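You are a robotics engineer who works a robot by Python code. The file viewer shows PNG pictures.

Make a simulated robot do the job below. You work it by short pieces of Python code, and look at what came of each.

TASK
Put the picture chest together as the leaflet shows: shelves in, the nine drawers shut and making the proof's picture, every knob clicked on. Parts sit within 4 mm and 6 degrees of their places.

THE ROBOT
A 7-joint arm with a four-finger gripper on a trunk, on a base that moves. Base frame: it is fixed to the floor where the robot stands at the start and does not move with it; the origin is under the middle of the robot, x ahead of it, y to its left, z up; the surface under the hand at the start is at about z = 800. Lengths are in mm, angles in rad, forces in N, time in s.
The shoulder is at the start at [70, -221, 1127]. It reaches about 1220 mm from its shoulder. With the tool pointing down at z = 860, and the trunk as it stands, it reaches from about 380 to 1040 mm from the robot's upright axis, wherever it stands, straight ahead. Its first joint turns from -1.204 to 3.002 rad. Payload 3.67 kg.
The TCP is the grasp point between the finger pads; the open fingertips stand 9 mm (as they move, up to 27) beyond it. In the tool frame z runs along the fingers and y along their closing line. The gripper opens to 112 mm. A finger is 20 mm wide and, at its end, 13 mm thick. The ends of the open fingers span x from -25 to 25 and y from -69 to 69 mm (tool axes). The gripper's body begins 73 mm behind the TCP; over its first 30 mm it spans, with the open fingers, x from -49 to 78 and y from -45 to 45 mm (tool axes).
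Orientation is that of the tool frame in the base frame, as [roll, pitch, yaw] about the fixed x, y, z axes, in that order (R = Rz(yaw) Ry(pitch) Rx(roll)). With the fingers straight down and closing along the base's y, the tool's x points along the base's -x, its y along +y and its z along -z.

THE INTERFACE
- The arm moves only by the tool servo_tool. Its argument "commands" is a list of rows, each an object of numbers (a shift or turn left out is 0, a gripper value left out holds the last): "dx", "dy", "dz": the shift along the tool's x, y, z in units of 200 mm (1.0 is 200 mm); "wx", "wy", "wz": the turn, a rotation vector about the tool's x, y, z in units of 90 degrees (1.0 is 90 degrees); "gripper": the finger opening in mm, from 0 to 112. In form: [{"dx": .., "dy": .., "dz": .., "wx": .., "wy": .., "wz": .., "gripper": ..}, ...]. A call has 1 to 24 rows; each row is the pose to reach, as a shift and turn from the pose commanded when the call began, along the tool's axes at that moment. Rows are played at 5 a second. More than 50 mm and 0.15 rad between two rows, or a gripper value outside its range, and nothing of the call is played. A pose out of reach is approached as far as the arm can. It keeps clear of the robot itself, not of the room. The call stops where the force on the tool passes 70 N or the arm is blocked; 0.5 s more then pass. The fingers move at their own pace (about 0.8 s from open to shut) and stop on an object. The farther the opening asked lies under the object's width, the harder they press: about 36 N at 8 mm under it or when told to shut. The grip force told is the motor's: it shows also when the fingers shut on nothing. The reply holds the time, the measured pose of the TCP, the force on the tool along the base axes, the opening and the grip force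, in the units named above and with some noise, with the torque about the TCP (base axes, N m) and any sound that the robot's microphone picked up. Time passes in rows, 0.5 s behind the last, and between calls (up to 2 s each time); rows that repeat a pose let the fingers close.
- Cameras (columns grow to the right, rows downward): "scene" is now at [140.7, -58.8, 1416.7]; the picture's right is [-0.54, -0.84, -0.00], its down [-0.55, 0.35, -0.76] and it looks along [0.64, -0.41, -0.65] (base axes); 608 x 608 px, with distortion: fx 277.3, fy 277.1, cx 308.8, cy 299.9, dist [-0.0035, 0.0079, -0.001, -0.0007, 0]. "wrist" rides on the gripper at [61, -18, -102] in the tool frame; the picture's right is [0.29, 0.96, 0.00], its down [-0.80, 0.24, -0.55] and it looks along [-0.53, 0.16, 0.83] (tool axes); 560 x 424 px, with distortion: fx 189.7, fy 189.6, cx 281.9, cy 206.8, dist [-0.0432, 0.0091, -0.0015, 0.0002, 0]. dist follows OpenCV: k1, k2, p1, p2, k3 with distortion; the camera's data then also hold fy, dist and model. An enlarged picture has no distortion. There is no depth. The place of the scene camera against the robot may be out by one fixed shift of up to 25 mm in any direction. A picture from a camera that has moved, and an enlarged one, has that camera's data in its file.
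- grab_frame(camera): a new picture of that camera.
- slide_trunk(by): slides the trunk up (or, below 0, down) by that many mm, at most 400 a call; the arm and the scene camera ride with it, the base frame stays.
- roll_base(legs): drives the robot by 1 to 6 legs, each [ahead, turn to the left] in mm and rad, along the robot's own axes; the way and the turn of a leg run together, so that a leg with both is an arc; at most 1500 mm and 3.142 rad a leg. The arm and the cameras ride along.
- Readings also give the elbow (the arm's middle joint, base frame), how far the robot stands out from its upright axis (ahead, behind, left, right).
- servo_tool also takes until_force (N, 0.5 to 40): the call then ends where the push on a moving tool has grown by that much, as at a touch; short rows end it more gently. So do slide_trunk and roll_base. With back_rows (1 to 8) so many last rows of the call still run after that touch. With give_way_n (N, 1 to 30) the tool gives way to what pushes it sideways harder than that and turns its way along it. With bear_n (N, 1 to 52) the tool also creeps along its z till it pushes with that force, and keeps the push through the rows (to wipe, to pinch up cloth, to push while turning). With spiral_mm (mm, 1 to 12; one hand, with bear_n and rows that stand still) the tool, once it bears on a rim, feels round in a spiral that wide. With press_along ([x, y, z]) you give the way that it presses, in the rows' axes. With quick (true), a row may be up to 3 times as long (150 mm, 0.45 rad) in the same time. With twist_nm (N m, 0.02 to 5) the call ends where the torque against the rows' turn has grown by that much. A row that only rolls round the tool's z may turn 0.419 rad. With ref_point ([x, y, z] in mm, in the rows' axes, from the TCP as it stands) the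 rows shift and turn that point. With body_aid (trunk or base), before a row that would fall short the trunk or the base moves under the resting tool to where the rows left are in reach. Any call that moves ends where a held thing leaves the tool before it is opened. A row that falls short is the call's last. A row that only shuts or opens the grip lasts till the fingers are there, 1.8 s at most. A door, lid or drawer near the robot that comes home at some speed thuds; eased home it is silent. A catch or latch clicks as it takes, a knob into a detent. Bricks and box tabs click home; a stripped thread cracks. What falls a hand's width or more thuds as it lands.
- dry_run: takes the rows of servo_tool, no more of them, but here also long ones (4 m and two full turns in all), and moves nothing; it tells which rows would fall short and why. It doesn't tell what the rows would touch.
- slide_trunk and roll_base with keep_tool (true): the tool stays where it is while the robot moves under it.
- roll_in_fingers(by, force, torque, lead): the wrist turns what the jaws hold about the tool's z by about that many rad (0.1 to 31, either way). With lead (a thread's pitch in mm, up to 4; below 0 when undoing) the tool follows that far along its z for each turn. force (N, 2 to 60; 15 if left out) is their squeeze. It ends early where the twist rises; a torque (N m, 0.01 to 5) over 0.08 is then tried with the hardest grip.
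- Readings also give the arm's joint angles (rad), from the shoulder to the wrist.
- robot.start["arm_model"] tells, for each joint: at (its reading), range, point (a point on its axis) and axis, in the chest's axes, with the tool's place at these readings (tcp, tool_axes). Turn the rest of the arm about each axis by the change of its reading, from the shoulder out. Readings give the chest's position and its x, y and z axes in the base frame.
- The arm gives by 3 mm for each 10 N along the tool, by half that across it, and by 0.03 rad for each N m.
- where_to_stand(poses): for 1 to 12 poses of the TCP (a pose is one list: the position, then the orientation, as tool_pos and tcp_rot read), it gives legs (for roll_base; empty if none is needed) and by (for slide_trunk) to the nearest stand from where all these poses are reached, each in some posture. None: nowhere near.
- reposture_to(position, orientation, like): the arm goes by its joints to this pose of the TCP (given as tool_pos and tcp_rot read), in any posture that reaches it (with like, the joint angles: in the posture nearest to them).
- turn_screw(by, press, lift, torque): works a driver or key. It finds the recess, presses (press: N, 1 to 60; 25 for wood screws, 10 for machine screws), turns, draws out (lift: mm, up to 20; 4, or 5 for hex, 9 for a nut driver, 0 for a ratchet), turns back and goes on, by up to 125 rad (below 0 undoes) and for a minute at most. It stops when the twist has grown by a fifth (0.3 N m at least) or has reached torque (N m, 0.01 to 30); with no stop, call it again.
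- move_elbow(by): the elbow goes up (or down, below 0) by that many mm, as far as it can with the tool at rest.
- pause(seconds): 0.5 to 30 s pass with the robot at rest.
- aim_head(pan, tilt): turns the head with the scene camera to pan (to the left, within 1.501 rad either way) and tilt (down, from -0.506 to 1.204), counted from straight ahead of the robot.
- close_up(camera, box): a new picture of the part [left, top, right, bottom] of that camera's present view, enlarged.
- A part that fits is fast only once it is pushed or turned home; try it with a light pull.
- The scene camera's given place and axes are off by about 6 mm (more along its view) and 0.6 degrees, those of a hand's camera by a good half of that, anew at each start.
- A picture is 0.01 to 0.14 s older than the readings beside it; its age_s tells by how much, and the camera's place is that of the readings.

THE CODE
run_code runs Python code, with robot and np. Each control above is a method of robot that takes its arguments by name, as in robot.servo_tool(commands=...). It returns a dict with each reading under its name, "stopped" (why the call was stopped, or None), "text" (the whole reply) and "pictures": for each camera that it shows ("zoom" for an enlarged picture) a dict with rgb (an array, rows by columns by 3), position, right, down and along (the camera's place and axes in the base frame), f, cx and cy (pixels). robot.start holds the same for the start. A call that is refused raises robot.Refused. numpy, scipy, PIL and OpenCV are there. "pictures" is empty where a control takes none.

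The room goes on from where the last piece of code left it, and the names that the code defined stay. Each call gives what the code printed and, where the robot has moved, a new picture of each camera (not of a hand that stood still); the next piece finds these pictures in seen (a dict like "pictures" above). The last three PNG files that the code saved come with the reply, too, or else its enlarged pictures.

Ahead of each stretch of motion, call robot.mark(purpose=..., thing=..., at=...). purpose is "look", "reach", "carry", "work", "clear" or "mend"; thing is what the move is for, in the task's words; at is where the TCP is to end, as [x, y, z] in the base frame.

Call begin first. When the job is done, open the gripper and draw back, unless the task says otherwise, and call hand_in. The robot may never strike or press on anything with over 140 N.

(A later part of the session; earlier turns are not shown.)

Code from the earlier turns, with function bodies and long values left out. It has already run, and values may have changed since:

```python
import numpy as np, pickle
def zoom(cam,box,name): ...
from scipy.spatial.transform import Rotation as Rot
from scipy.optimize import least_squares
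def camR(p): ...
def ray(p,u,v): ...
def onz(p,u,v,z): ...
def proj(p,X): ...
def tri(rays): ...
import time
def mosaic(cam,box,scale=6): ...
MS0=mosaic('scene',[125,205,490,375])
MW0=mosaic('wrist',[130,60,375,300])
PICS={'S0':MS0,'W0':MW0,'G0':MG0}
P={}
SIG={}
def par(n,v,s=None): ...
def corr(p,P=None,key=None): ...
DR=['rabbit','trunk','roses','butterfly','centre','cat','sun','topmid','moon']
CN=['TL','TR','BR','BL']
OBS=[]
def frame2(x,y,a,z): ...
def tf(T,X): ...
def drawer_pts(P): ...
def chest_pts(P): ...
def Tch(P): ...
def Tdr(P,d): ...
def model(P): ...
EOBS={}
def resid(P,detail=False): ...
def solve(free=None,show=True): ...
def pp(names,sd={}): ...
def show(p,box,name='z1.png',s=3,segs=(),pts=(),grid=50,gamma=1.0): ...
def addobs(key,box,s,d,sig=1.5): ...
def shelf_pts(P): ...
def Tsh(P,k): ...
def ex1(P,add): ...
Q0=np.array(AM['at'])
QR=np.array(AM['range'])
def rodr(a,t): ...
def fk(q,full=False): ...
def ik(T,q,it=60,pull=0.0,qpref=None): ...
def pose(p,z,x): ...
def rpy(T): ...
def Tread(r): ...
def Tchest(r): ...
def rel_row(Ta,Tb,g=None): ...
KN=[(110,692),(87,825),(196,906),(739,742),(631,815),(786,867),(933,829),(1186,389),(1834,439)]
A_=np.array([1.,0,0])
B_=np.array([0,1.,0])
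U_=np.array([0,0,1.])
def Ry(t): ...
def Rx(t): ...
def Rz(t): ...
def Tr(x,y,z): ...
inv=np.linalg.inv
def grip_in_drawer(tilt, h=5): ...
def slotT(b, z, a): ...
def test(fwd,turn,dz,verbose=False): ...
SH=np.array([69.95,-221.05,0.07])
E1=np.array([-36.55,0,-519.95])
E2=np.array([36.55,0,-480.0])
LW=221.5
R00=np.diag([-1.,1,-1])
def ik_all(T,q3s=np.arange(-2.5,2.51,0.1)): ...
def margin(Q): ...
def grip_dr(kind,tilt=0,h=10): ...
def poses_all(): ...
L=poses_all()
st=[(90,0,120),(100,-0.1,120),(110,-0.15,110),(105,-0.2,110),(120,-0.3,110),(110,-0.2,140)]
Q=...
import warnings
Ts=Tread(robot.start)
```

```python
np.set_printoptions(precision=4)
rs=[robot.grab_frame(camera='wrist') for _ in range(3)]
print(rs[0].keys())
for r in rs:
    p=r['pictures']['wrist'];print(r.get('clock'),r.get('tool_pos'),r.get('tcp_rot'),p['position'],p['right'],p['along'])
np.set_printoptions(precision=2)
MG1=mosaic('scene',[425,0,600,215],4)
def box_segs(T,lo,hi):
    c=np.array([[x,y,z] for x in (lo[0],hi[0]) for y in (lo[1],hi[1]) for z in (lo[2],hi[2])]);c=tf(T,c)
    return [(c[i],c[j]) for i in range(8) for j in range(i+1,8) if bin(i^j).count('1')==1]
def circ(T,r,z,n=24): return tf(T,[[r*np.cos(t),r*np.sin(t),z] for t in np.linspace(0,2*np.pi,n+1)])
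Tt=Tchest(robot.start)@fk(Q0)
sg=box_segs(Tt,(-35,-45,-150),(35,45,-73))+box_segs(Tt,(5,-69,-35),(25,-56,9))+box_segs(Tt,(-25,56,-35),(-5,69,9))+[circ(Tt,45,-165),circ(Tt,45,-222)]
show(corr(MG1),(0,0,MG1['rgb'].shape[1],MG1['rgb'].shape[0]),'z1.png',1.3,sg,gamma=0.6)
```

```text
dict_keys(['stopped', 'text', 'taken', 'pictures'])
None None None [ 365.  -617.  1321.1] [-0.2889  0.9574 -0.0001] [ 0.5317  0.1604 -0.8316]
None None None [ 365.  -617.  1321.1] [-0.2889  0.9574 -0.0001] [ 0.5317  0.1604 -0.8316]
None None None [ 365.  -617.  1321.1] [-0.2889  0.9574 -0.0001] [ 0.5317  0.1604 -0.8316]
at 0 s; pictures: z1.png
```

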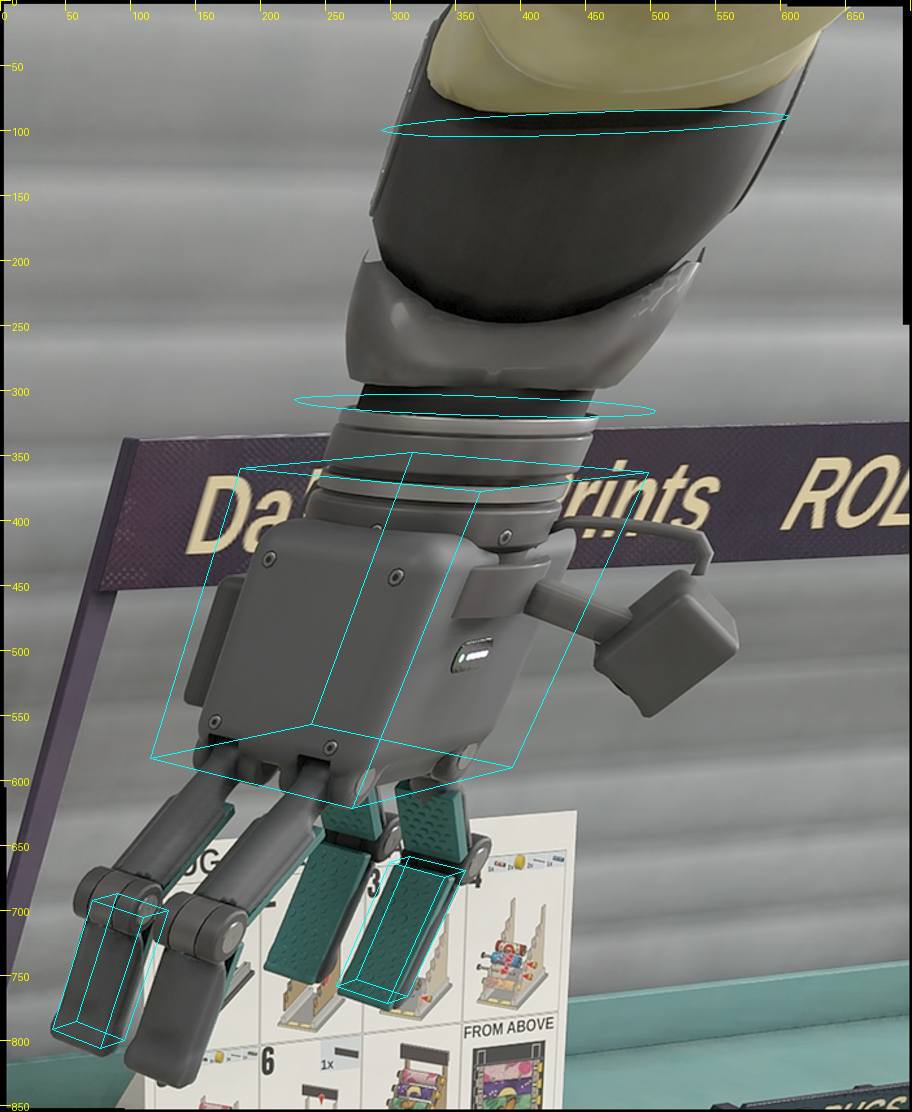

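```python
def lerpT(A,B,t):
    T=np.eye(4);T[:3,3]=A[:3,3]*(1-t)+B[:3,3]*t
    T[:3,:3]=A[:3,:3]@Rot.from_rotvec(t*Rot.from_matrix(A[:3,:3].T@B[:3,:3]).as_rotvec()).as_matrix();return T
def angT(A,B): return Rot.from_matrix(A[:3,:3].T@B[:3,:3]).magnitude()
def distT(A,B): return np.linalg.norm(A[:3,3]-B[:3,3])
def dense(W,G,blend=0.45):
    # W poses, G openings; corners rounded
    n=len(W);bl=blend if isinstance(blend,(list,tuple)) else [blend]*n
    L=lambda a,b,t:(lerpT(a[0],b[0],t),a[1]*(1-t)+b[1]*t)
    K=list(zip(W,G));out=[K[0]];cur=K[0]
    for i in range(1,n):
        if i<n-1 and bl[i]>0:
            a=L(K[i-1],K[i],1-bl[i]);b=L(K[i],K[i+1],bl[i])
            out+=[L(cur,a,t) for t in np.linspace(0,1,16)[1:]]
            out+=[L(L(a,K[i],t),L(K[i],b,t),t) for t in np.linspace(0,1,21)[1:]];cur=b
        else:
            out+=[L(cur,K[i],t) for t in np.linspace(0,1,21)[1:]];cur=K[i]
    return out
def resample(D,step=47,astep=0.143,gstep=25,ease=(0.6,),ease_end=(0.6,0.3),nmin=1):
    ds=np.array([max(distT(a[0],b[0])/step,angT(a[0],b[0])/astep,abs(a[1]-b[1])/gstep,1e-6) for a,b in zip(D,D[1:])]);s=np.r_[0,np.cumsum(ds)]
    if s[-1]<sum(ease)+sum(ease_end): v=np.ones(max(nmin,int(np.ceil(s[-1]/0.6))))
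    else: v=np.r_[ease,np.ones(int(np.ceil(s[-1]-sum(ease)-sum(ease_end)))),ease_end]
    out=[]
    for x in np.cumsum(v)/v.sum()*s[-1]:
        i=min(np.searchsorted(s,x,side='right')-1,len(ds)-1);t=min(1,(x-s[i])/ds[i])
        out.append((lerpT(D[i][0],D[i+1][0],t),D[i][1]*(1-t)+D[i+1][1]*t))
    return out
def tipz(g): return -28+np.sqrt(55**2-(g/2-15.3)**2)
def boxpts(lo,hi,st=9):
    ax=[np.linspace(l,h,max(2,int(np.ceil((h-l)/st))+1)) for l,h in zip(lo,hi)]
    X=np.stack(np.meshgrid(*ax,indexing='ij'),-1).reshape(-1,3)
    return X[((np.abs(X-lo)<1e-6)|(np.abs(X-hi)<1e-6)).any(1)]
BODY=np.r_[boxpts((-31,-45,-138),(31,45,-68)),boxpts((-49,-20,-120),(-30,20,-75)),boxpts((30,-38,-135),(92,2,-88)),
  [[r*np.cos(t),r*np.sin(t),z] for r,z in ((35,-150),(36,-170),(45,-190),(50,-220),(48,-250),(25,-270)) for t in np.linspace(0,6.28,20)]]
def handpts(g):
    t=tipz(g);o=[BODY]
    for s in (1,-1):
        o.append(boxpts((-25,g/2,t-40),(25,g/2+13,t),6)*[1,s,1]);o.append(boxpts((-26,g/2+2,t-55),(26,g/2+23,t-35))*[1,s,1])
        o.append(boxpts((-25,(g/2+13+30)/2-10,-68),(25,(g/2+13+30)/2+10,t-55))*[1,s,1])
    return np.vstack(o)
GONE=set();KNOB={}
def obstacles():
    Tc=Tch(P);O={'table':(Tc,(-285,-660,-40),(430,660,0)),'chest':(Tc,(-4,-112,0),(120,112,236)),
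     'proof':(Tc@Tr(218,0,0)@Ry(0.2),(-5,-440,0),(60,-178,290)),'leaflet':(Tc@Tr(175,0,0)@Ry(0.2),(0,-140,0),(60,340,340)),'rack':(Tc,(-45,-470,0),(100,-268,32))}
    for d in DR: O[d]=(Tdr(P,d),(-30,-23,-80),(30,23,0));O[d+'.peg']=(Tdr(P,d),(-3,-3,0),(3,3,9))
    for k in ('sh1','sh2'): O[k]=(Tsh(P,k),(-2.5,-95,-78),(2.5,95,0))
    for k,x in KNOB.items(): O[k]=(Tr(x[0],x[1],P['zt']),(-8,-8,0),(8,8,19))
    return {k:v for k,v in O.items() if k.split('.')[0] not in GONE}
def clearance(rows,held=None,skip=(),top=5):
    O=obstacles();res={}
    for i,(T,g) in enumerate(rows):
        for nm,pts in (('hand',handpts(g)),('held',held)):
            if pts is None: continue
            X=tf(T,pts)
            for k,(To,lo,hi) in O.items():
                if k in skip or (nm,k) in skip: continue
                Y=tf(inv(To),X);q=np.maximum(np.array(lo)-Y,Y-np.array(hi));d=(np.linalg.norm(np.maximum(q,0),axis=1)+np.minimum(q.max(1),0)).min()
                if (nm,k) not in res or d<res[nm,k][0]: res[nm,k]=(round(float(d),1),i)
    return sorted([(v,k) for k,v in res.items()])[:top]
Tc=Tch(P)
for i,uv in enumerate(KN): KNOB[f'k{i}']=onz(corr(MS0),*uv,P['zt']+18)
Tm=Tr(0,0,130)@Rz(-0.05)@Tr(100,0,0)@Rz(-0.05)
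pick=pose(Tsh(P,'sh1')[:3,3]+[0,0,5],-U_,Tc[:3,1])
def shelf_route(pick,zin,sgn):
    lift=Tr(0,0,50)@pick
    Tc=Tch(P);pre=Tc@pose([-108,0,zin],A_,-B_);pc=inv(Tc)@pick
    W=[pick,lift]
    for t,p in ((0.15,(pc[0,3]-15,pc[1,3]+30,215)),(0.5,(-85,-220,235)),(0.85,(-115,-50,zin+25))):
        T=Ry(-np.pi/2*t)@pose([0,0,0],-U_,B_)@Rz(sgn*np.pi*t);T[:3,3]=p;W.append(Tc@T)
    return W+[pre]
heldS=boxpts((-95,-3,5),(95,3,83))
for sgn in (1,-1):
    W=shelf_route(pick,183,sgn)
    rows=resample(dense(W,[4]*len(W)))
    print(sgn,len(rows),clearance(rows,heldS,skip=('sh1','rack')))
    print(robot.dry_run(commands=[rel_row(Ts,inv(Tm)@T) for T in [Tr(0,0,100)@pick]+W])['text'])
```

```text
1 27 [((13.8, 19), ('held', 'chest')), ((26.5, 13), ('held', 'trunk')), ((33.1, 0), ('held', 'table')), ((34.9, 13), ('held', 'topmid')), ((35.9, 13), ('held', 'trunk.peg'))]
every row is in reach
-1 27 [((-5.8, 17), ('held', 'chest')), ((25.9, 13), ('held', 'trunk')), ((31.3, 16), ('held', 'topmid')), ((33.1, 0), ('held', 'table')), ((37.8, 14), ('held', 'trunk.peg'))]
every row is in reach
at 0 s; pictures: scene, wrist
```

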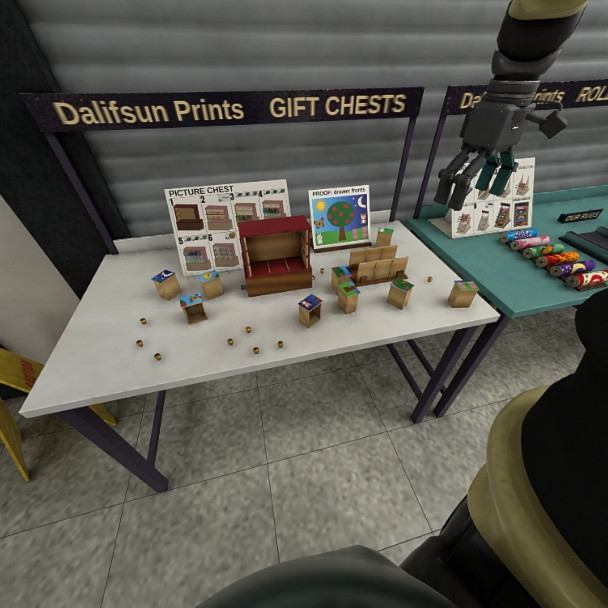

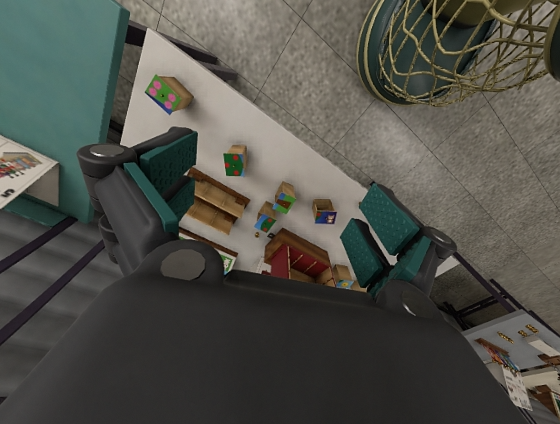

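```python
LOG=[]
def brief(r):
    print({k:r[k] for k in ('clock','stopped','tool_pos','tcp_rot','force','moment','grip_width','grip_force','joint angles','trunk travel left (down, up)','robot x, y, heading') if k in r})
    std=('clock','tool_pos','tcp_rot','force:','moment','grip_width','grip_force','joint angles','elbow','trunk travel','robot x','stands out','chest position','chest axes','head pan')
    ex=[l for l in r['text'].split('\n') if not l.startswith(std)]
    if ex: print(ex)
robot.mark(purpose='reach',thing='shelf',at=[float(x) for x in (Tr(0,0,90)@pick)[:3,3]])
r=robot.roll_base(legs=[[100,-0.1]]);brief(r);LOG.append(r)
r=robot.slide_trunk(by=130,keep_tool=True);brief(r);LOG.append(r);last=r
```

```text
{'clock': 1.7, 'stopped': None, 'tool_pos': [464.5, -641.7, 1219.3], 'tcp_rot': [3.142, 0.0, 3.043], 'force': [-0.8, -0.5, 0.1], 'moment': [0.0, -0.01, 0.0], 'grip_width': 112.3, 'grip_force': 0.0, 'joint angles': [2.96, -0.042, -0.925, 1.993, 0.194, -1.08, -1.007], 'trunk travel left (down, up)': [-575.0, 265.0], 'robot x, y, heading': [96.9, -5.2, -0.098]}
{'clock': 4.3, 'stopped': None, 'tool_pos': [464.4, -641.7, 1219.2], 'tcp_rot': [3.14, 0.0, 3.043], 'force': [0.3, 0.3, 0.6], 'moment': [-0.02, -0.02, 0.01], 'grip_width': 112.3, 'grip_force': 0.1, 'joint angles': [2.873, 0.063, -0.881, 2.128, 0.232, -0.806, -1.033], 'trunk travel left (down, up)': [-705.0, 135.0], 'robot x, y, heading': [96.7, -5.2, -0.098]}
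at 4 s; pictures: scene, wrist
```

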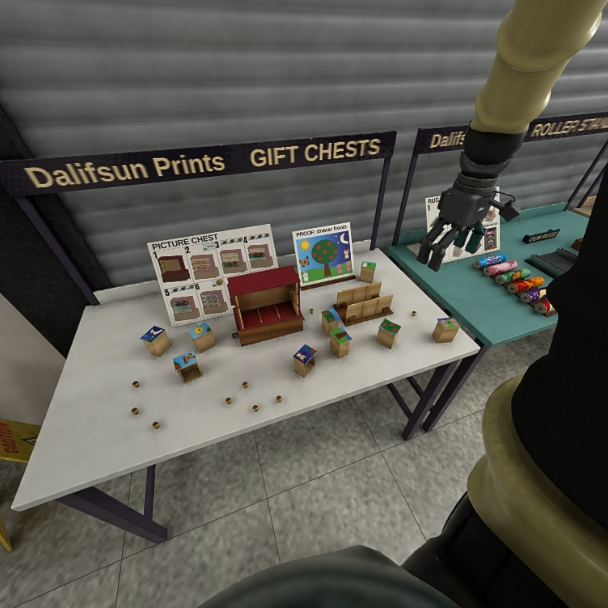

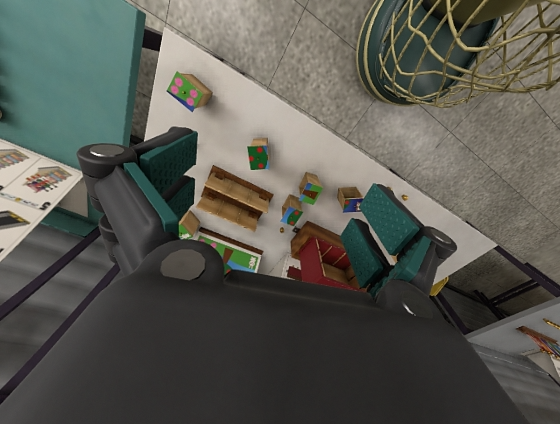

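```python
def corr(p,P=None,key=None):
    P=P or globals()['P']
    q=dict(p); R=camR(p); U,_,Vt=np.linalg.svd(R); R=U@Vt
    c='s' if p['cam']=='scene' else 'w'
    t=np.array([P[f'{c}t{i}'] for i in range(3)]); r=np.array([P[f'{c}r{i}'] for i in range(3)])
    pos=np.array(p['position'])+R@t
    R=R@Rot.from_rotvec(r).as_matrix()
    if key and key+'_x0' in P:
        pos=pos+np.array([P[f'{key}_x{i}'] for i in range(3)])
        R=Rot.from_rotvec([P[f'{key}_r{i}'] for i in range(3)]).as_matrix()@R
    q.update(position=pos,right=R[:,0],down=R[:,1],along=R[:,2]); return q
t=camR(MS0).T@np.array([P[f'st{i}'] for i in range(3)])
for i in range(3): P[f'st{i}']=t[i]
MS1=mosaic('scene',[115,250,470,440]);MW1=mosaic('wrist',[155,60,375,300])
def edges_of(names=None):
    E=[]
    for d in DR:
        for i in range(4):
            a,b=CN[i],CN[(i+1)%4]
            E+=[(f'{d}.{a}',f'{d}.{b}'),(f'{d}.m{a}',f'{d}.b{a}'),(f'{d}.b{a}',f'{d}.b{b}')]
    for k in ('sh1','sh2'):
        E+=[(f'{k}.{a}',f'{k}.{b}') for a,b in (('tnL','tnR'),('tfL','tfR'),('e1nL','e2nL'),('e1nR','e2nR'),('e1fL','e2fL'),('e1fR','e2fR'))]
    c=[('pFLb','pFRb'),('cFLt','cFRt'),('cFLb','cFRb'),('cBLt','cBRt'),('fFLt','fFRt'),('fFLb','fFRb'),('backL','backR')]
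    for L in 'LR': c+=[(f'pF{L}b',f'pF{L}t'),(f'cF{L}t',f'cB{L}t'),(f'pF{L}b',f'pB{L}b'),(f'pF{L}t',f'pB{L}t'),(f'lbo{L}',f'lg1lo{L}'),(f'lg1uo{L}',f'lg2lo{L}'),(f'lg2uo{L}',f'lto{L}')]
    return E+[('ch.'+a,'ch.'+b) for a,b in c]
def overlay(key,name='z1.png',box=None,s=1,gamma=0.8):
    p=corr(PICS[key],P,key);M=model(P)
    show(p,box or (0,0,p['rgb'].shape[1],p['rgb'].shape[0]),name,s,[(M[a],M[b]) for a,b in edges_of() if a.split('.')[0] not in p.get('gone',())],grid=100,gamma=gamma)
PICS.pop('G0');PICS['S1']=MS1;PICS['W1']=MW1
overlay('S1','z1.png',s=0.92);overlay('W1','z2.png')
print(last['chest position'],last['chest axes'],MS1['position'],MS1['along'],MW1['position'])
for r,p in ((robot.start,MW0),(last,MW1)):
    T=Tread(r);print(tf(inv(T),p['position']),T[:3,:3].T@p['along']*100, tf(inv(Tchest(r)@fk(r['joint angles'])),p['position']))
```

```text
[97.5, -6.2, 1253.9] [[0.9952, -0.0981, 0.0], [0.0981, 0.9952, 0.0004], [0.0, -0.0004, 1.0]] [ 232.6  -77.1 1544.5] [ 0.59 -0.47 -0.65] [ 401.4 -652.6 1321.2]
[  61.89  -19.7  -103.19] [-53.16  16.12  83.15] [  62.29  -18.38 -102.54]
[  61.62  -16.89 -102.03] [-53.03  15.88  83.29] [  61.1   -17.02 -102.67]
at 4 s; pictures: z1.png, z2.png
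```

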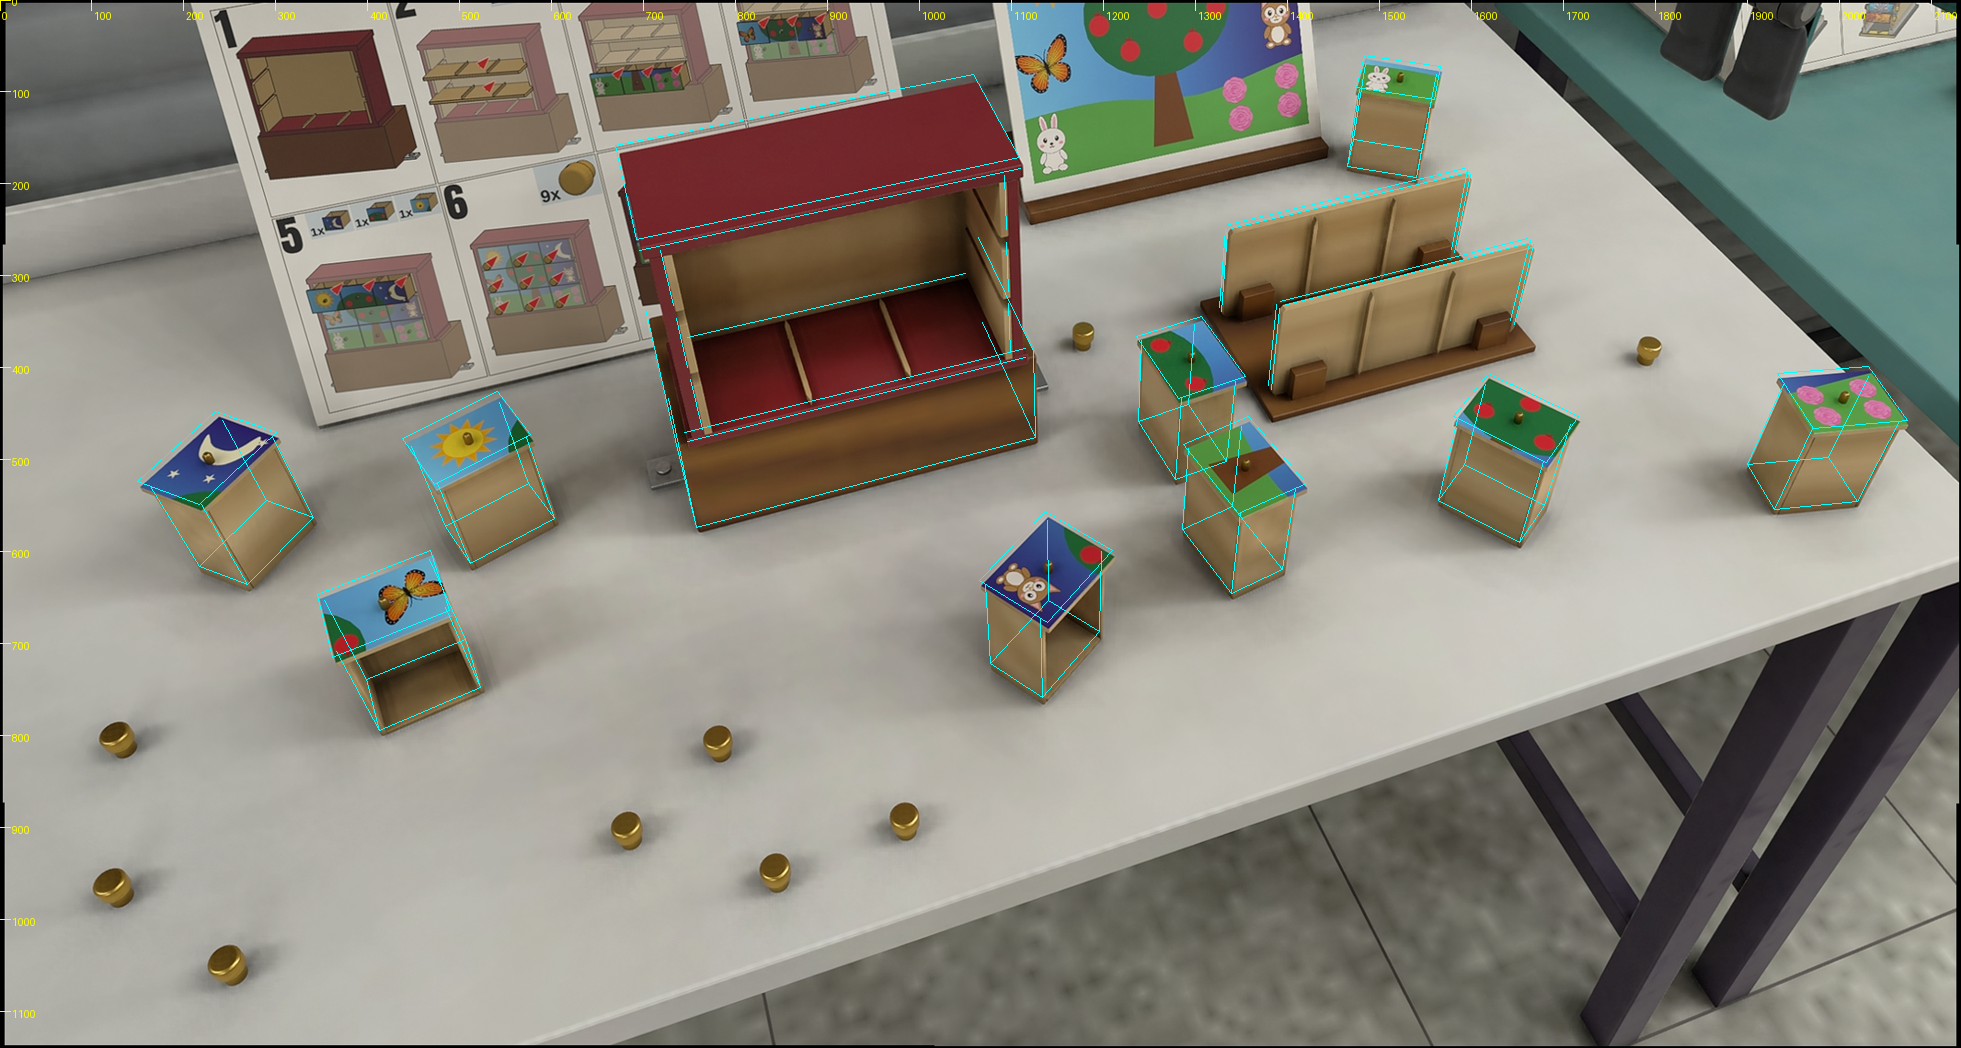

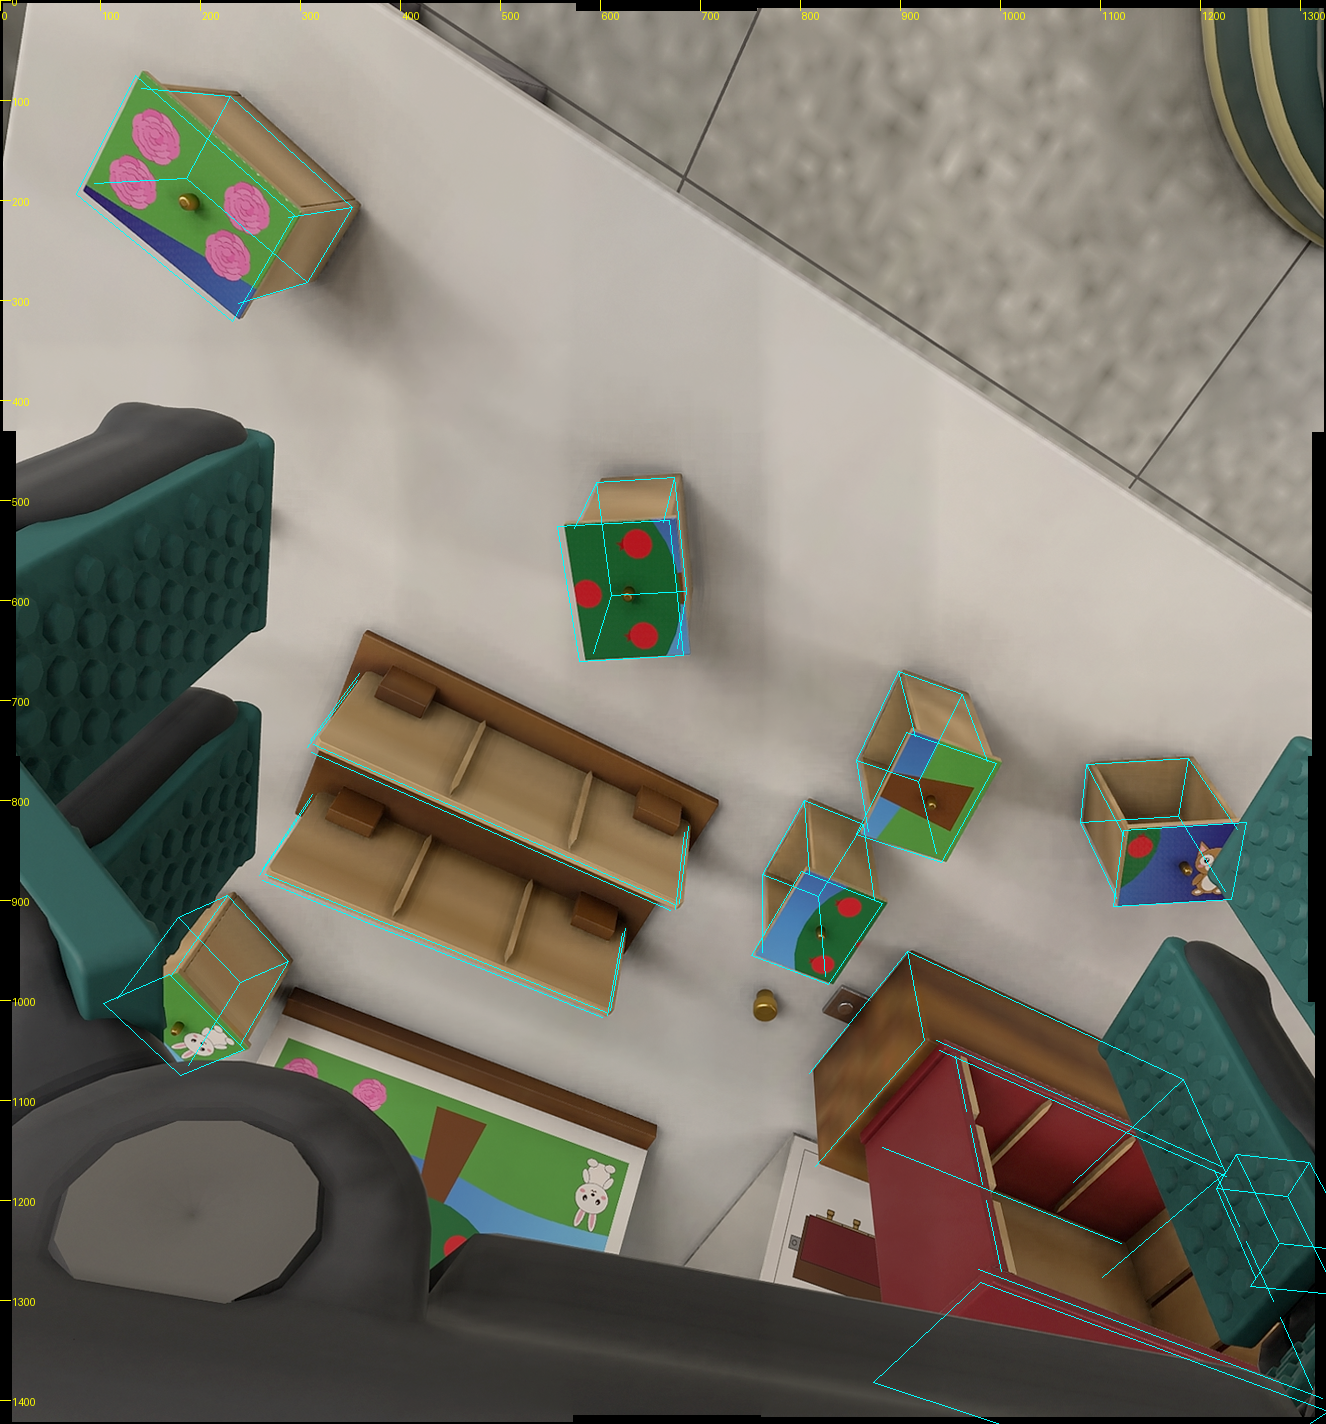

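```python
from scipy.ndimage import map_coordinates,gaussian_filter1d
def solids(P,p):
    O=[];Tc=Tch(P);g=p.get('gone',());e=0.4
    for d in DR:
        if d in g: continue
        T=Tdr(P,d);O+=[(T,(-P['fw'],-P['fh'],-P['ft']),(P['fw'],P['fh'],0)),(T,(-P['bw'],P['bv0'],-P['D']),(P['bw'],P['bv1'],-P['ft']))]
    for k in ('sh1','sh2'):
        if k not in g: O.append((Tsh(P,k),(-P['sth']/2,-P['sl'],-P['sdp']),(P['sth']/2,P['sl'],0)))
    O+=[(Tc,(0,-P['pw'],0),(P['pb'],P['pw'],P['ph'])),(Tc,(P['ca'],-P['cw'],P['cz']-P['ct']),(P['cb'],P['cw'],P['cz'])),(Tc,(P['fla'],-P['flw'],P['ph']),(P['cb'],P['flw'],P['flz'])),
        (Tc,(P['la'],P['lo']-4,P['flz']),(P['cb'],P['lo']+8,P['cz']-P['ct'])),(Tc,(P['la'],-P['lo']-8,P['flz']),(P['cb'],-P['lo']+4,P['cz']-P['ct'])),(Tc,(P['lb'],-P['lo'],P['flz']),(P['cb'],P['lo'],P['cz']-P['ct']))]
    O=[(T,np.array(lo)+e,np.array(hi)-e) for T,lo,hi in O]
    if 'T' in p:
        T=p['T'];g=p['g'];t=tipz(g)
        H=[((-34,-47,-140),(33,47,-66)),((-50,-50,-270),(50,50,-140))]
        for s in (1,-1):
            for lo,hi in (((-28,g/2-3,t-40),(28,g/2+16,t+3)),((-28,g/2-2,t-58),(28,g/2+26,t-32)),((-28,min(g/2,20)-2,-70),(28,max(g/2+16,46),t-50))):
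                H.append(((lo[0],min(s*lo[1],s*hi[1]),lo[2]),(hi[0],max(s*lo[1],s*hi[1]),hi[2])))
        if p['cam']=='scene': H.append(((30,-40,-135),(95,5,-85)))
        O+=[(T,np.array(lo,float),np.array(hi,float)) for lo,hi in H]
    return O+[(T,np.array(lo,float),np.array(hi,float)) for T,lo,hi in p.get('occ',[])]
def visible(o,X,O):
    ok=np.ones(len(X),bool)
    for T,lo,hi in O:
        Ti=inv(T);a=tf(Ti,o);d=tf(Ti,X)-a;d=np.where(np.abs(d)<1e-9,1e-9,d)
        t1=(lo-a)/d;t2=(hi-a)/d;tn=np.minimum(t1,t2).max(1);tx=np.maximum(t1,t2).min(1)
        ok&=~((tn<tx)&(tn>0)&(tn<1))
    return ok
def edge_search(p,XA,XB,O=(),rng=4,n=6,thr=4,t0=0.1,t1=0.9):
    ts=np.linspace(t0,t1,n);X=XA+np.outer(ts,XB-XA)
    if min((XA-p['position'])@p['along'],(XB-p['position'])@p['along'])<20: return np.zeros((0,2))
    uv=proj(p,X);A,B=proj(p,[XA,XB]);Ln=np.linalg.norm(B-A)
    if Ln<15: return np.zeros((0,2))
    d=(B-A)/Ln;nn=np.array([-d[1],d[0]]);H,W=p['rgb'].shape[:2];m=rng+8
    ok=visible(p['position'],X,O)&(uv[:,0]>m)&(uv[:,0]<W-m)&(uv[:,1]>m)&(uv[:,1]<H-m)
    out=[];s=np.arange(-rng-3,rng+3.01,0.25);hw=min(6,Ln/n/2);al=np.linspace(-hw,hw,7)
    for c in uv[ok]:
        G=c+s[:,None,None]*nn+al[None,:,None]*d
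        v=np.stack([map_coordinates(p['rgb'][...,k],[G[...,1],G[...,0]],order=1,output=float) for k in range(3)],-1)
        if (v.sum(-1)==0).any(): continue
        g=np.linalg.norm(gaussian_filter1d(v.mean(1),3,axis=0,order=1)*4,axis=1);gw=g*np.exp(-0.5*(s/(rng*1.2))**2)
        pk=[i for i in range(12,len(s)-12) if g[i]>=g[i-1] and g[i]>g[i+1] and g[i]>thr]
        if pk: i=max(pk,key=lambda i:gw[i]);out.append(c+nn*s[i])
    return np.array(out).reshape(-1,2)
def find_edges(key,rng=4,only=None):
    p=corr(PICS[key],P,key);M=model(P);O=solids(P,p)
    for k in [k for k in EOBS if k[0]==key]: del EOBS[k]
    for a,b in edges_of()+p.get('edges',[]):
        ob=a.split('.')[0]
        if ob in p.get('gone',()) or (only and ob not in only): continue
        uv=edge_search(p,M[a],M[b],O,rng,n=8 if np.linalg.norm(M[a]-M[b])>100 else 4,t0=0.15,t1=0.85)
        if len(uv): EOBS[key,a,b]=uv
def picpars(key,sx=0.7,sr=0.0012):
    for i in range(3): par(f'{key}_x{i}',0,sx);par(f'{key}_r{i}',0,sr)
def resid(P,detail=False,keys=None):
    M=model(P); C={k:corr(p,P,k) for k,p in PICS.items() if keys is None or k in keys}; r=[];lab=[]
    for k,c in C.items():
        ob=[o for o in OBS if o[0]==k]
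        if ob:
            e=(proj(c,[M[o[1]] for o in ob])-[o[2:4] for o in ob])/np.array([[o[4] if len(o)>4 else 1.5] for o in ob])
            if detail: r+=list(e);lab+=[o[:2] for o in ob]
            else: r.append(e.ravel())
        eb=[(kk,v) for kk,v in EOBS.items() if kk[0]==k]
        if eb:
            A=proj(c,[M[kk[1]] for kk,v in eb]);B=proj(c,[M[kk[2]] for kk,v in eb]);d=B-A;d/=np.linalg.norm(d,axis=1)[:,None]
            ix=np.repeat(np.arange(len(eb)),[len(v) for kk,v in eb]);D=np.vstack([v for kk,v in eb])-A[ix]
            e=(-D[:,0]*d[ix,1]+D[:,1]*d[ix,0])/c.get('sig',1.2)
            if detail: r+=[e[ix==i] for i in range(len(eb))];lab+=[kk for kk,v in eb]
            else: r.append(e)
    if detail: return list(zip(lab,r))
    r=np.concatenate(r); r=np.sign(r)*np.sqrt(2*np.log1p(r*r/2))
    return np.r_[r,[(P[n]-m)/s for n,(m,s) in SIG.items()]]
def solve(free=None,keys=None,show=True,nfev=15):
    names=free or list(P); x0=np.array([P[n] for n in names])
    def f(x):
        Q=dict(P);Q.update(zip(names,x)); return resid(Q,keys=keys)
    s=least_squares(f,x0,x_scale='jac',max_nfev=nfev,ftol=1e-5)
    P.update(zip(names,s.x)); 
    if show: print('rms',round(np.sqrt(np.mean(s.fun**2)),3),len(s.fun))
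    return dict(zip(names,np.sqrt(np.diag(np.linalg.pinv(s.jac.T@s.jac)))))
PICS['W0'].update(T=Tread(robot.start),g=112);PICS['W1'].update(T=Tread(last),g=112)
for k in PICS: picpars(k)
OBS[:]=[o if o[1].startswith(('ch.l','ch.rib','sh1.r','sh2.r')) else (*o[:4],3.0) for o in OBS]
addobs('S1',(0,0),0.92,{'moon.TR':(219,416),'moon.BL':(204,510),'cat.BL':(1048,518),'cat.TR':(1049,628),'roses.BR':(1908,425),'roses.TL':(1777,381),'ch.pFLb':(698,531),'ch.cBRt':(975,82),'ch.cBLt':(620,155)},2)
addobs('W1',(0,0),1,{'roses.TR':(84,189),'roses.TL':(239,318),'centre.TR':(564,524),'centre.BL':(690,654),'trunk.BR':(1001,760),'ch.pFRb':(910,951)},2)
t0=time.time();sd=solve()
for rng in (3,2.5):
    for k in PICS: find_edges(k,rng)
    sd=solve()
print(time.time()-t0);pp(list(P),sd)
```

```text
rms 0.342 427
rms 0.515 1710
rms 0.42 1715
6.517949104309082
st0=0.4491(4); sr0=-0.01374(0.0014); wt0=0.7249(2.4); wr0=-0.001744(0.0013); st1=-7.441(3.1); sr1=-0.0009266(0.0027); wt1=0.4677(2.4); wr1=0.003898(0.0022); st2=15.6(4.2); sr2=-0.002131(0.0024); wt2=0.06539(2.4); wr2=0.002693(0.0029); zt=798.2(4.4); rabbit_x=850.1(4.5); rabbit_y=-884.5(3.6); rabbit_a=-2.541(0.0089); trunk_x=638.1(3.2); trunk_y=-524.8(2.8); trunk_a=2.98(0.005); roses_x=455.9(2.6); roses_y=-842.1(2.9); roses_a=-2.117(0.0045); butterfly_x=846.9(4.7); butterfly_y=-104.6(4.9); butterfly_a=1.428(0.0065); centre_x=565.3(2.9); centre_y=-676.3(2.6); centre_a=-2.889(0.0047); cat_x=650.3(3.4); cat_y=-392.3(3.2); cat_a=1.837(0.0054); sun_x=931.9(5.1); sun_y=-184.0(4.5); sun_a=-1.55(0.0068); topmid_x=722.5(3.6); topmid_y=-558.8(2.8); topmid_a=2.892(0.0054); moon_x=1009.1(5.7); moon_y=-61.5(5.3); moon_a=-1.026(0.0076); fw=29.3(0.22); fh=22.8(0.17); D=78.0(0.57); bw=27.7(0.2); bv0=-20.3(0.17); bv1=17.4(0.16); ft=3.501(10); ch_x=818.3(4.3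); ch_y=-381.1(3.5); ch_a=-0.3242(0.0037); pw=109.9(0.8); ph=80.0(0.77); pb=114.6(2.2); cw=103.1(0.75); ca=-5.55(0.82); cb=80.1(1); cz=232.8(1.8); ct=7.692(0.25); flw=102.8(1.1); fla=-4.691(0.57); flz=88.5(0.78); sl=92.1(0.69); sdp=77.1(1.4); sth=5.208(0.24); rs=30.1(0.28); rh=2.272(0.59); ri=1.325(0.59); sc=1.663(0.52); sh1_x=688.9(3.5); sh1_y=-718.1(2.8); sh1_a=-0.3232(0.0044); sh1_l=0.004454(0.0081); sh2_x=765.1(3.9); sh2_y=-743.6(3); sh2_a=-0.3241(0.0048); sh2_l=0.003714(0.0099); rackh=6.495(1.2); g1=133.7(1.1); g2=180.9(1.4); gm=4.801(0.16); la=-5.678(0.67); lo=93.1(0.68); li=89.1(0.67); li2=89.0(1.6); lb=74.1(0.83); ribf=-2.434(0.76); ribb=71.1(1.4); S0_x0=-0.2093(0.57); S0_r0=4.048e-05(0.00087); S0_x1=-0.257(0.55); S0_r1=0.0003703(0.00091); S0_x2=-0.0431(0.64); S0_r2=-0.0001928(0.00086); W0_x0=-0.1783(0.57); W0_r0=0.0006087(0.00097); W0_x1=0.7729(0.58); W0_r1=0.0006068(0.001); W0_x2=-0.02902(0.52); W0_r2=-0.0005476(0.00088); S1_x0=0.2655(0.57); S1_r0=0.0001506(0.00088); S1_x1=0.2085(0.55); S1_r1=-2.961e-05(0.00091); S1_x2=0.0316(0.64); S1_r2=0.0002536(0.00086); W1_x0=0.1222(0.58); W1_r0=-0.0002167(0.00098); W1_x1=-0.7247(0.58); W1_r1=-0.0006155(0.00099); W1_x2=0.04442(0.52); W1_r2=0.0005408(0.00088)
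at 4 s; pictures: none, as the robot has not moved
```

```python
ST={'T':Tread(last),'g':112.0}
def errT(Tm,Tt,F=None):
    F=np.eye(3) if F is None else F[:3,:3]
    return F.T@(Tm[:3,3]-Tt[:3,3]),F.T@Rot.from_matrix(Tm[:3,:3]@Tt[:3,:3].T).as_rotvec()*1000
def play(rows,quiet=False,**kw):
    global last
    n=len(rows);nc=int(np.ceil(n/24));cuts=[round(n*i/nc) for i in range(nc+1)]
    for a,b in zip(cuts,cuts[1:]):
        ch=rows[a:b];cmd=[rel_row(ST['T'],T,min(112,max(0,g))) for T,g in ch]
        r=robot.servo_tool(commands=cmd,**kw);last=r;LOG.append({k:v for k,v in r.items() if k!='pictures'})
        ST['g']=ch[-1][1]
        free=not(r['stopped'] or 'bear_n' in kw or 'give_way_n' in kw or 'short' in r['text'])
        if not quiet or not free: brief(r)
        e=errT(Tread(r),ch[-1][0],Tch(P));print('  err(abz)',e[0],'mrad',e[1],'F(abz)',Tch(P)[:3,:3].T@r['force'],'grip',r['grip_width'],r['grip_force'])
        ST['T']=ch[-1][0] if free else Tread(r)
        if not free: return r
    return r
def plan(W,G=None,blend=0.45,**kw):
    G=G if G is not None else [ST['g']]*len(W)
    return resample(dense([ST['T']]+list(W),[ST['g']]+list(G),blend),**kw)
def dry(rows):
    ix=np.unique(np.linspace(0,len(rows)-1,min(24,len(rows))).round().astype(int))
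    return robot.dry_run(commands=[rel_row(ST['T'],rows[i][0]) for i in ix])['text']
def mark(p,t,T): robot.mark(purpose=p,thing=t,at=[round(float(x),1) for x in T[:3,3]])
def shelf_grip(k,dz=3.5):
    T=Tsh(P,k);return pose(T[:3,3]+[0,0,dz],-U_,T[:3,1])
pick=shelf_grip('sh1');pre=Tr(0,0,55)@pick
mid=lerpT(ST['T'],pre,0.7);mid[2,3]+=25
rows=plan([mid,pre],[60,38]);print(len(rows),dry(rows),clearance(rows))
mark('reach','shelf',pre);r=play(rows)
```

```text
15 every row is in reach [((35.7, 14), ('hand', 'sh1')), ((55.7, 14), ('hand', 'sh2')), ((71.1, 13), ('hand', 'centre')), ((83.2, 14), ('hand', 'rack')), ((91.9, 12), ('hand', 'centre.peg'))]
{'clock': 8.0, 'stopped': None, 'tool_pos': [689.6, -716.3, 939.4], 'tcp_rot': [3.138, 0.002, 1.244], 'force': [-0.7, 0.3, 0.2], 'moment': [0.0, -0.01, 0.03], 'grip_width': 38.3, 'grip_force': 0.1, 'joint angles': [2.025, 0.08, -0.846, 1.649, 1.037, -0.853, 0.447], 'trunk travel left (down, up)': [-705.0, 135.0], 'robot x, y, heading': [96.7, -5.2, -0.098]}
["joints allow a turn about the tool's z of: [2.618, -4.887]"]
  err(abz) [ 0.09  1.9  -0.93] mrad [-2.   -3.59 -3.64] F(abz) [-0.76  0.06  0.2 ] grip 38.3 0.1
at 8 s; pictures: scene, wrist
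```

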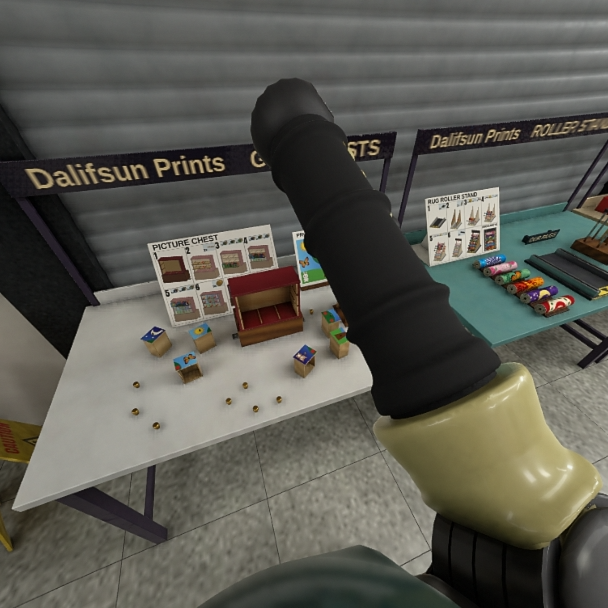

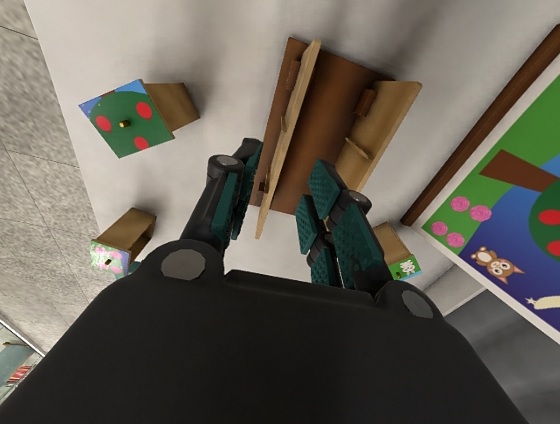

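```python
CAMREL=[]
def snap(key,cam,box,scale,sx=0.7,sr=0.0012,**kw):
    p=mosaic(cam,box,scale);p.update(T=Tread(last),g=last['grip_width'],gone=set(GONE),**kw);PICS[key]=p;picpars(key,sx,sr)
    if cam=='wrist':
        T=p['T'];CAMREL.append((tf(inv(T),p['position']),T[:3,:3].T@camR(p)))
        print('cam in tool',CAMREL[-1][0],CAMREL[-1][1][:,2]*100,CAMREL[-1][1][:,0]*100,'fk',tf(inv(Tchest(last)@fk(last['joint angles'])),p['position']))
    return p
snap('W2','wrist',[70,25,440,290],4)
overlay('W2')
```

```text
cam in tool [  61.02  -19.01 -101.39] [-53.08  15.93  83.23] [28.85 95.75  0.09] fk [  61.24  -18.72 -100.17]
at 8 s; pictures: z1.png
```

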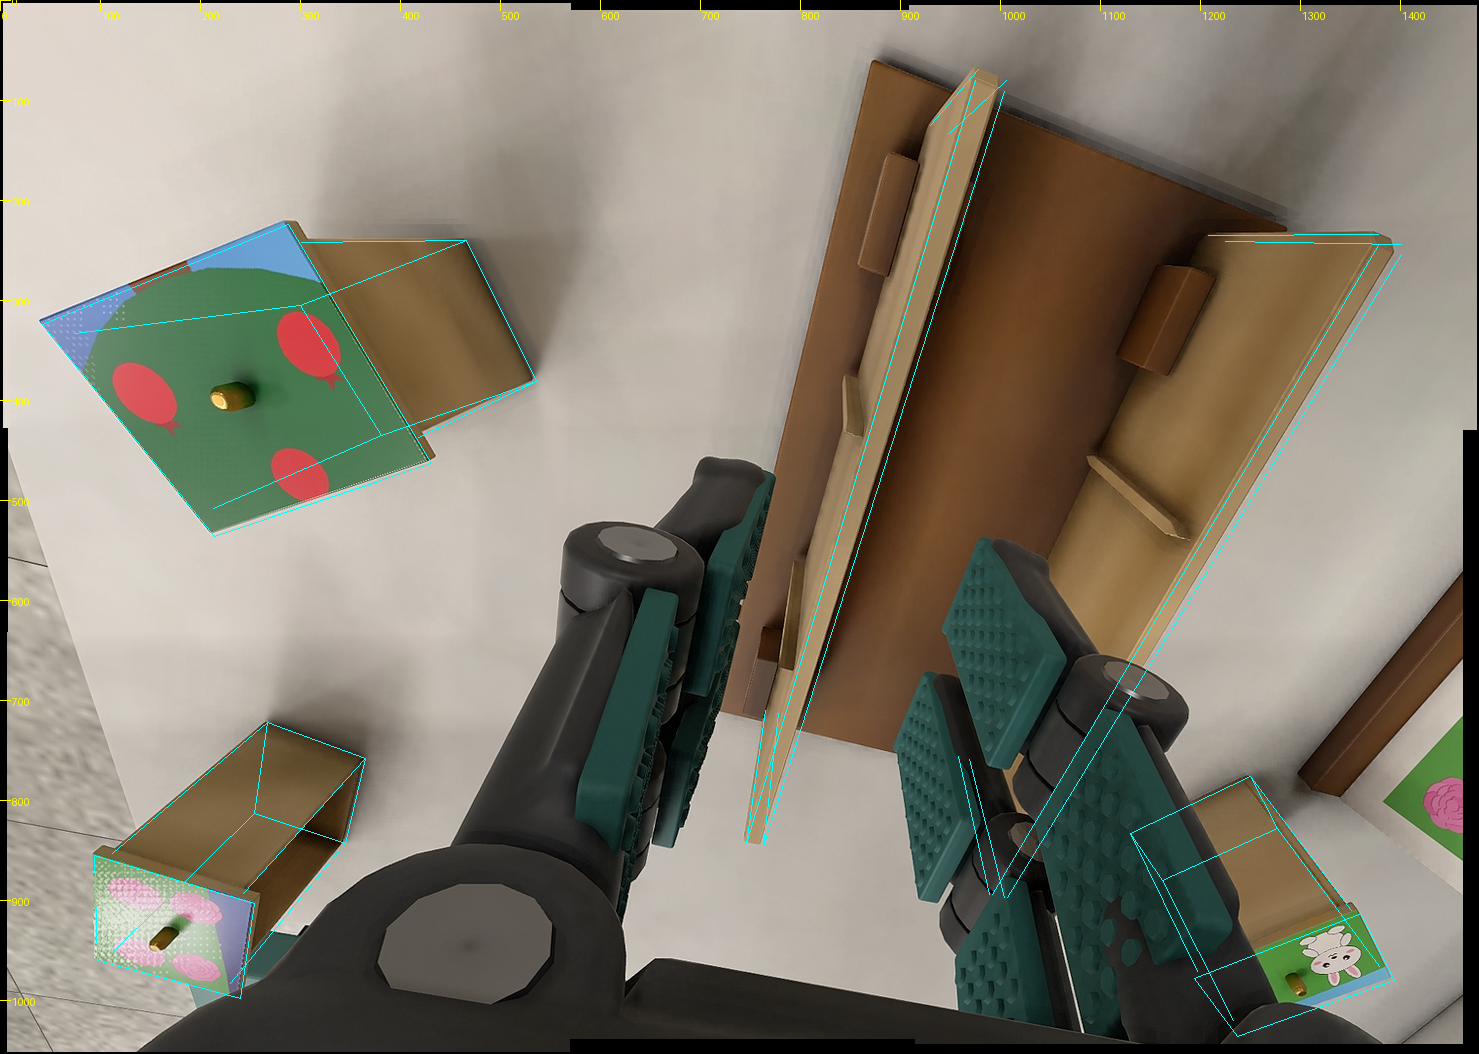

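```python
rt=np.array([0.2887,0.9574,0]);al=np.array([-0.5310,0.1601,0.8321]);al/=np.linalg.norm(al);rt/=np.linalg.norm(rt)
NOM=np.eye(4);NOM[:3,:3]=Rot.from_matrix(np.c_[rt,np.cross(al,rt),al]).as_matrix();NOM[:3,3]=(61.3,-18.45,-102.1)
def toolpic(p):
    q={k:p[k] for k in ('rgb','f','cx','cy','cam')};q.update(position=NOM[:3,3],right=NOM[:3,0],down=NOM[:3,1],along=NOM[:3,2]);return q
PICS['F0']=toolpic(PICS['W0']);PICS['F2']=toolpic(PICS['W2'])
show(PICS['W0'],(330,400,530,900),'z1.png',2.2,gamma=0.6);show(PICS['W0'],(1220,700,1473,1100),'z2.png',2.5,gamma=0.6);show(PICS['W2'],(640,440,1100,920),'z3.png',2.5,gamma=0.6)
```

```text
at 8 s; pictures: z1.png, z2.png, z3.png
```

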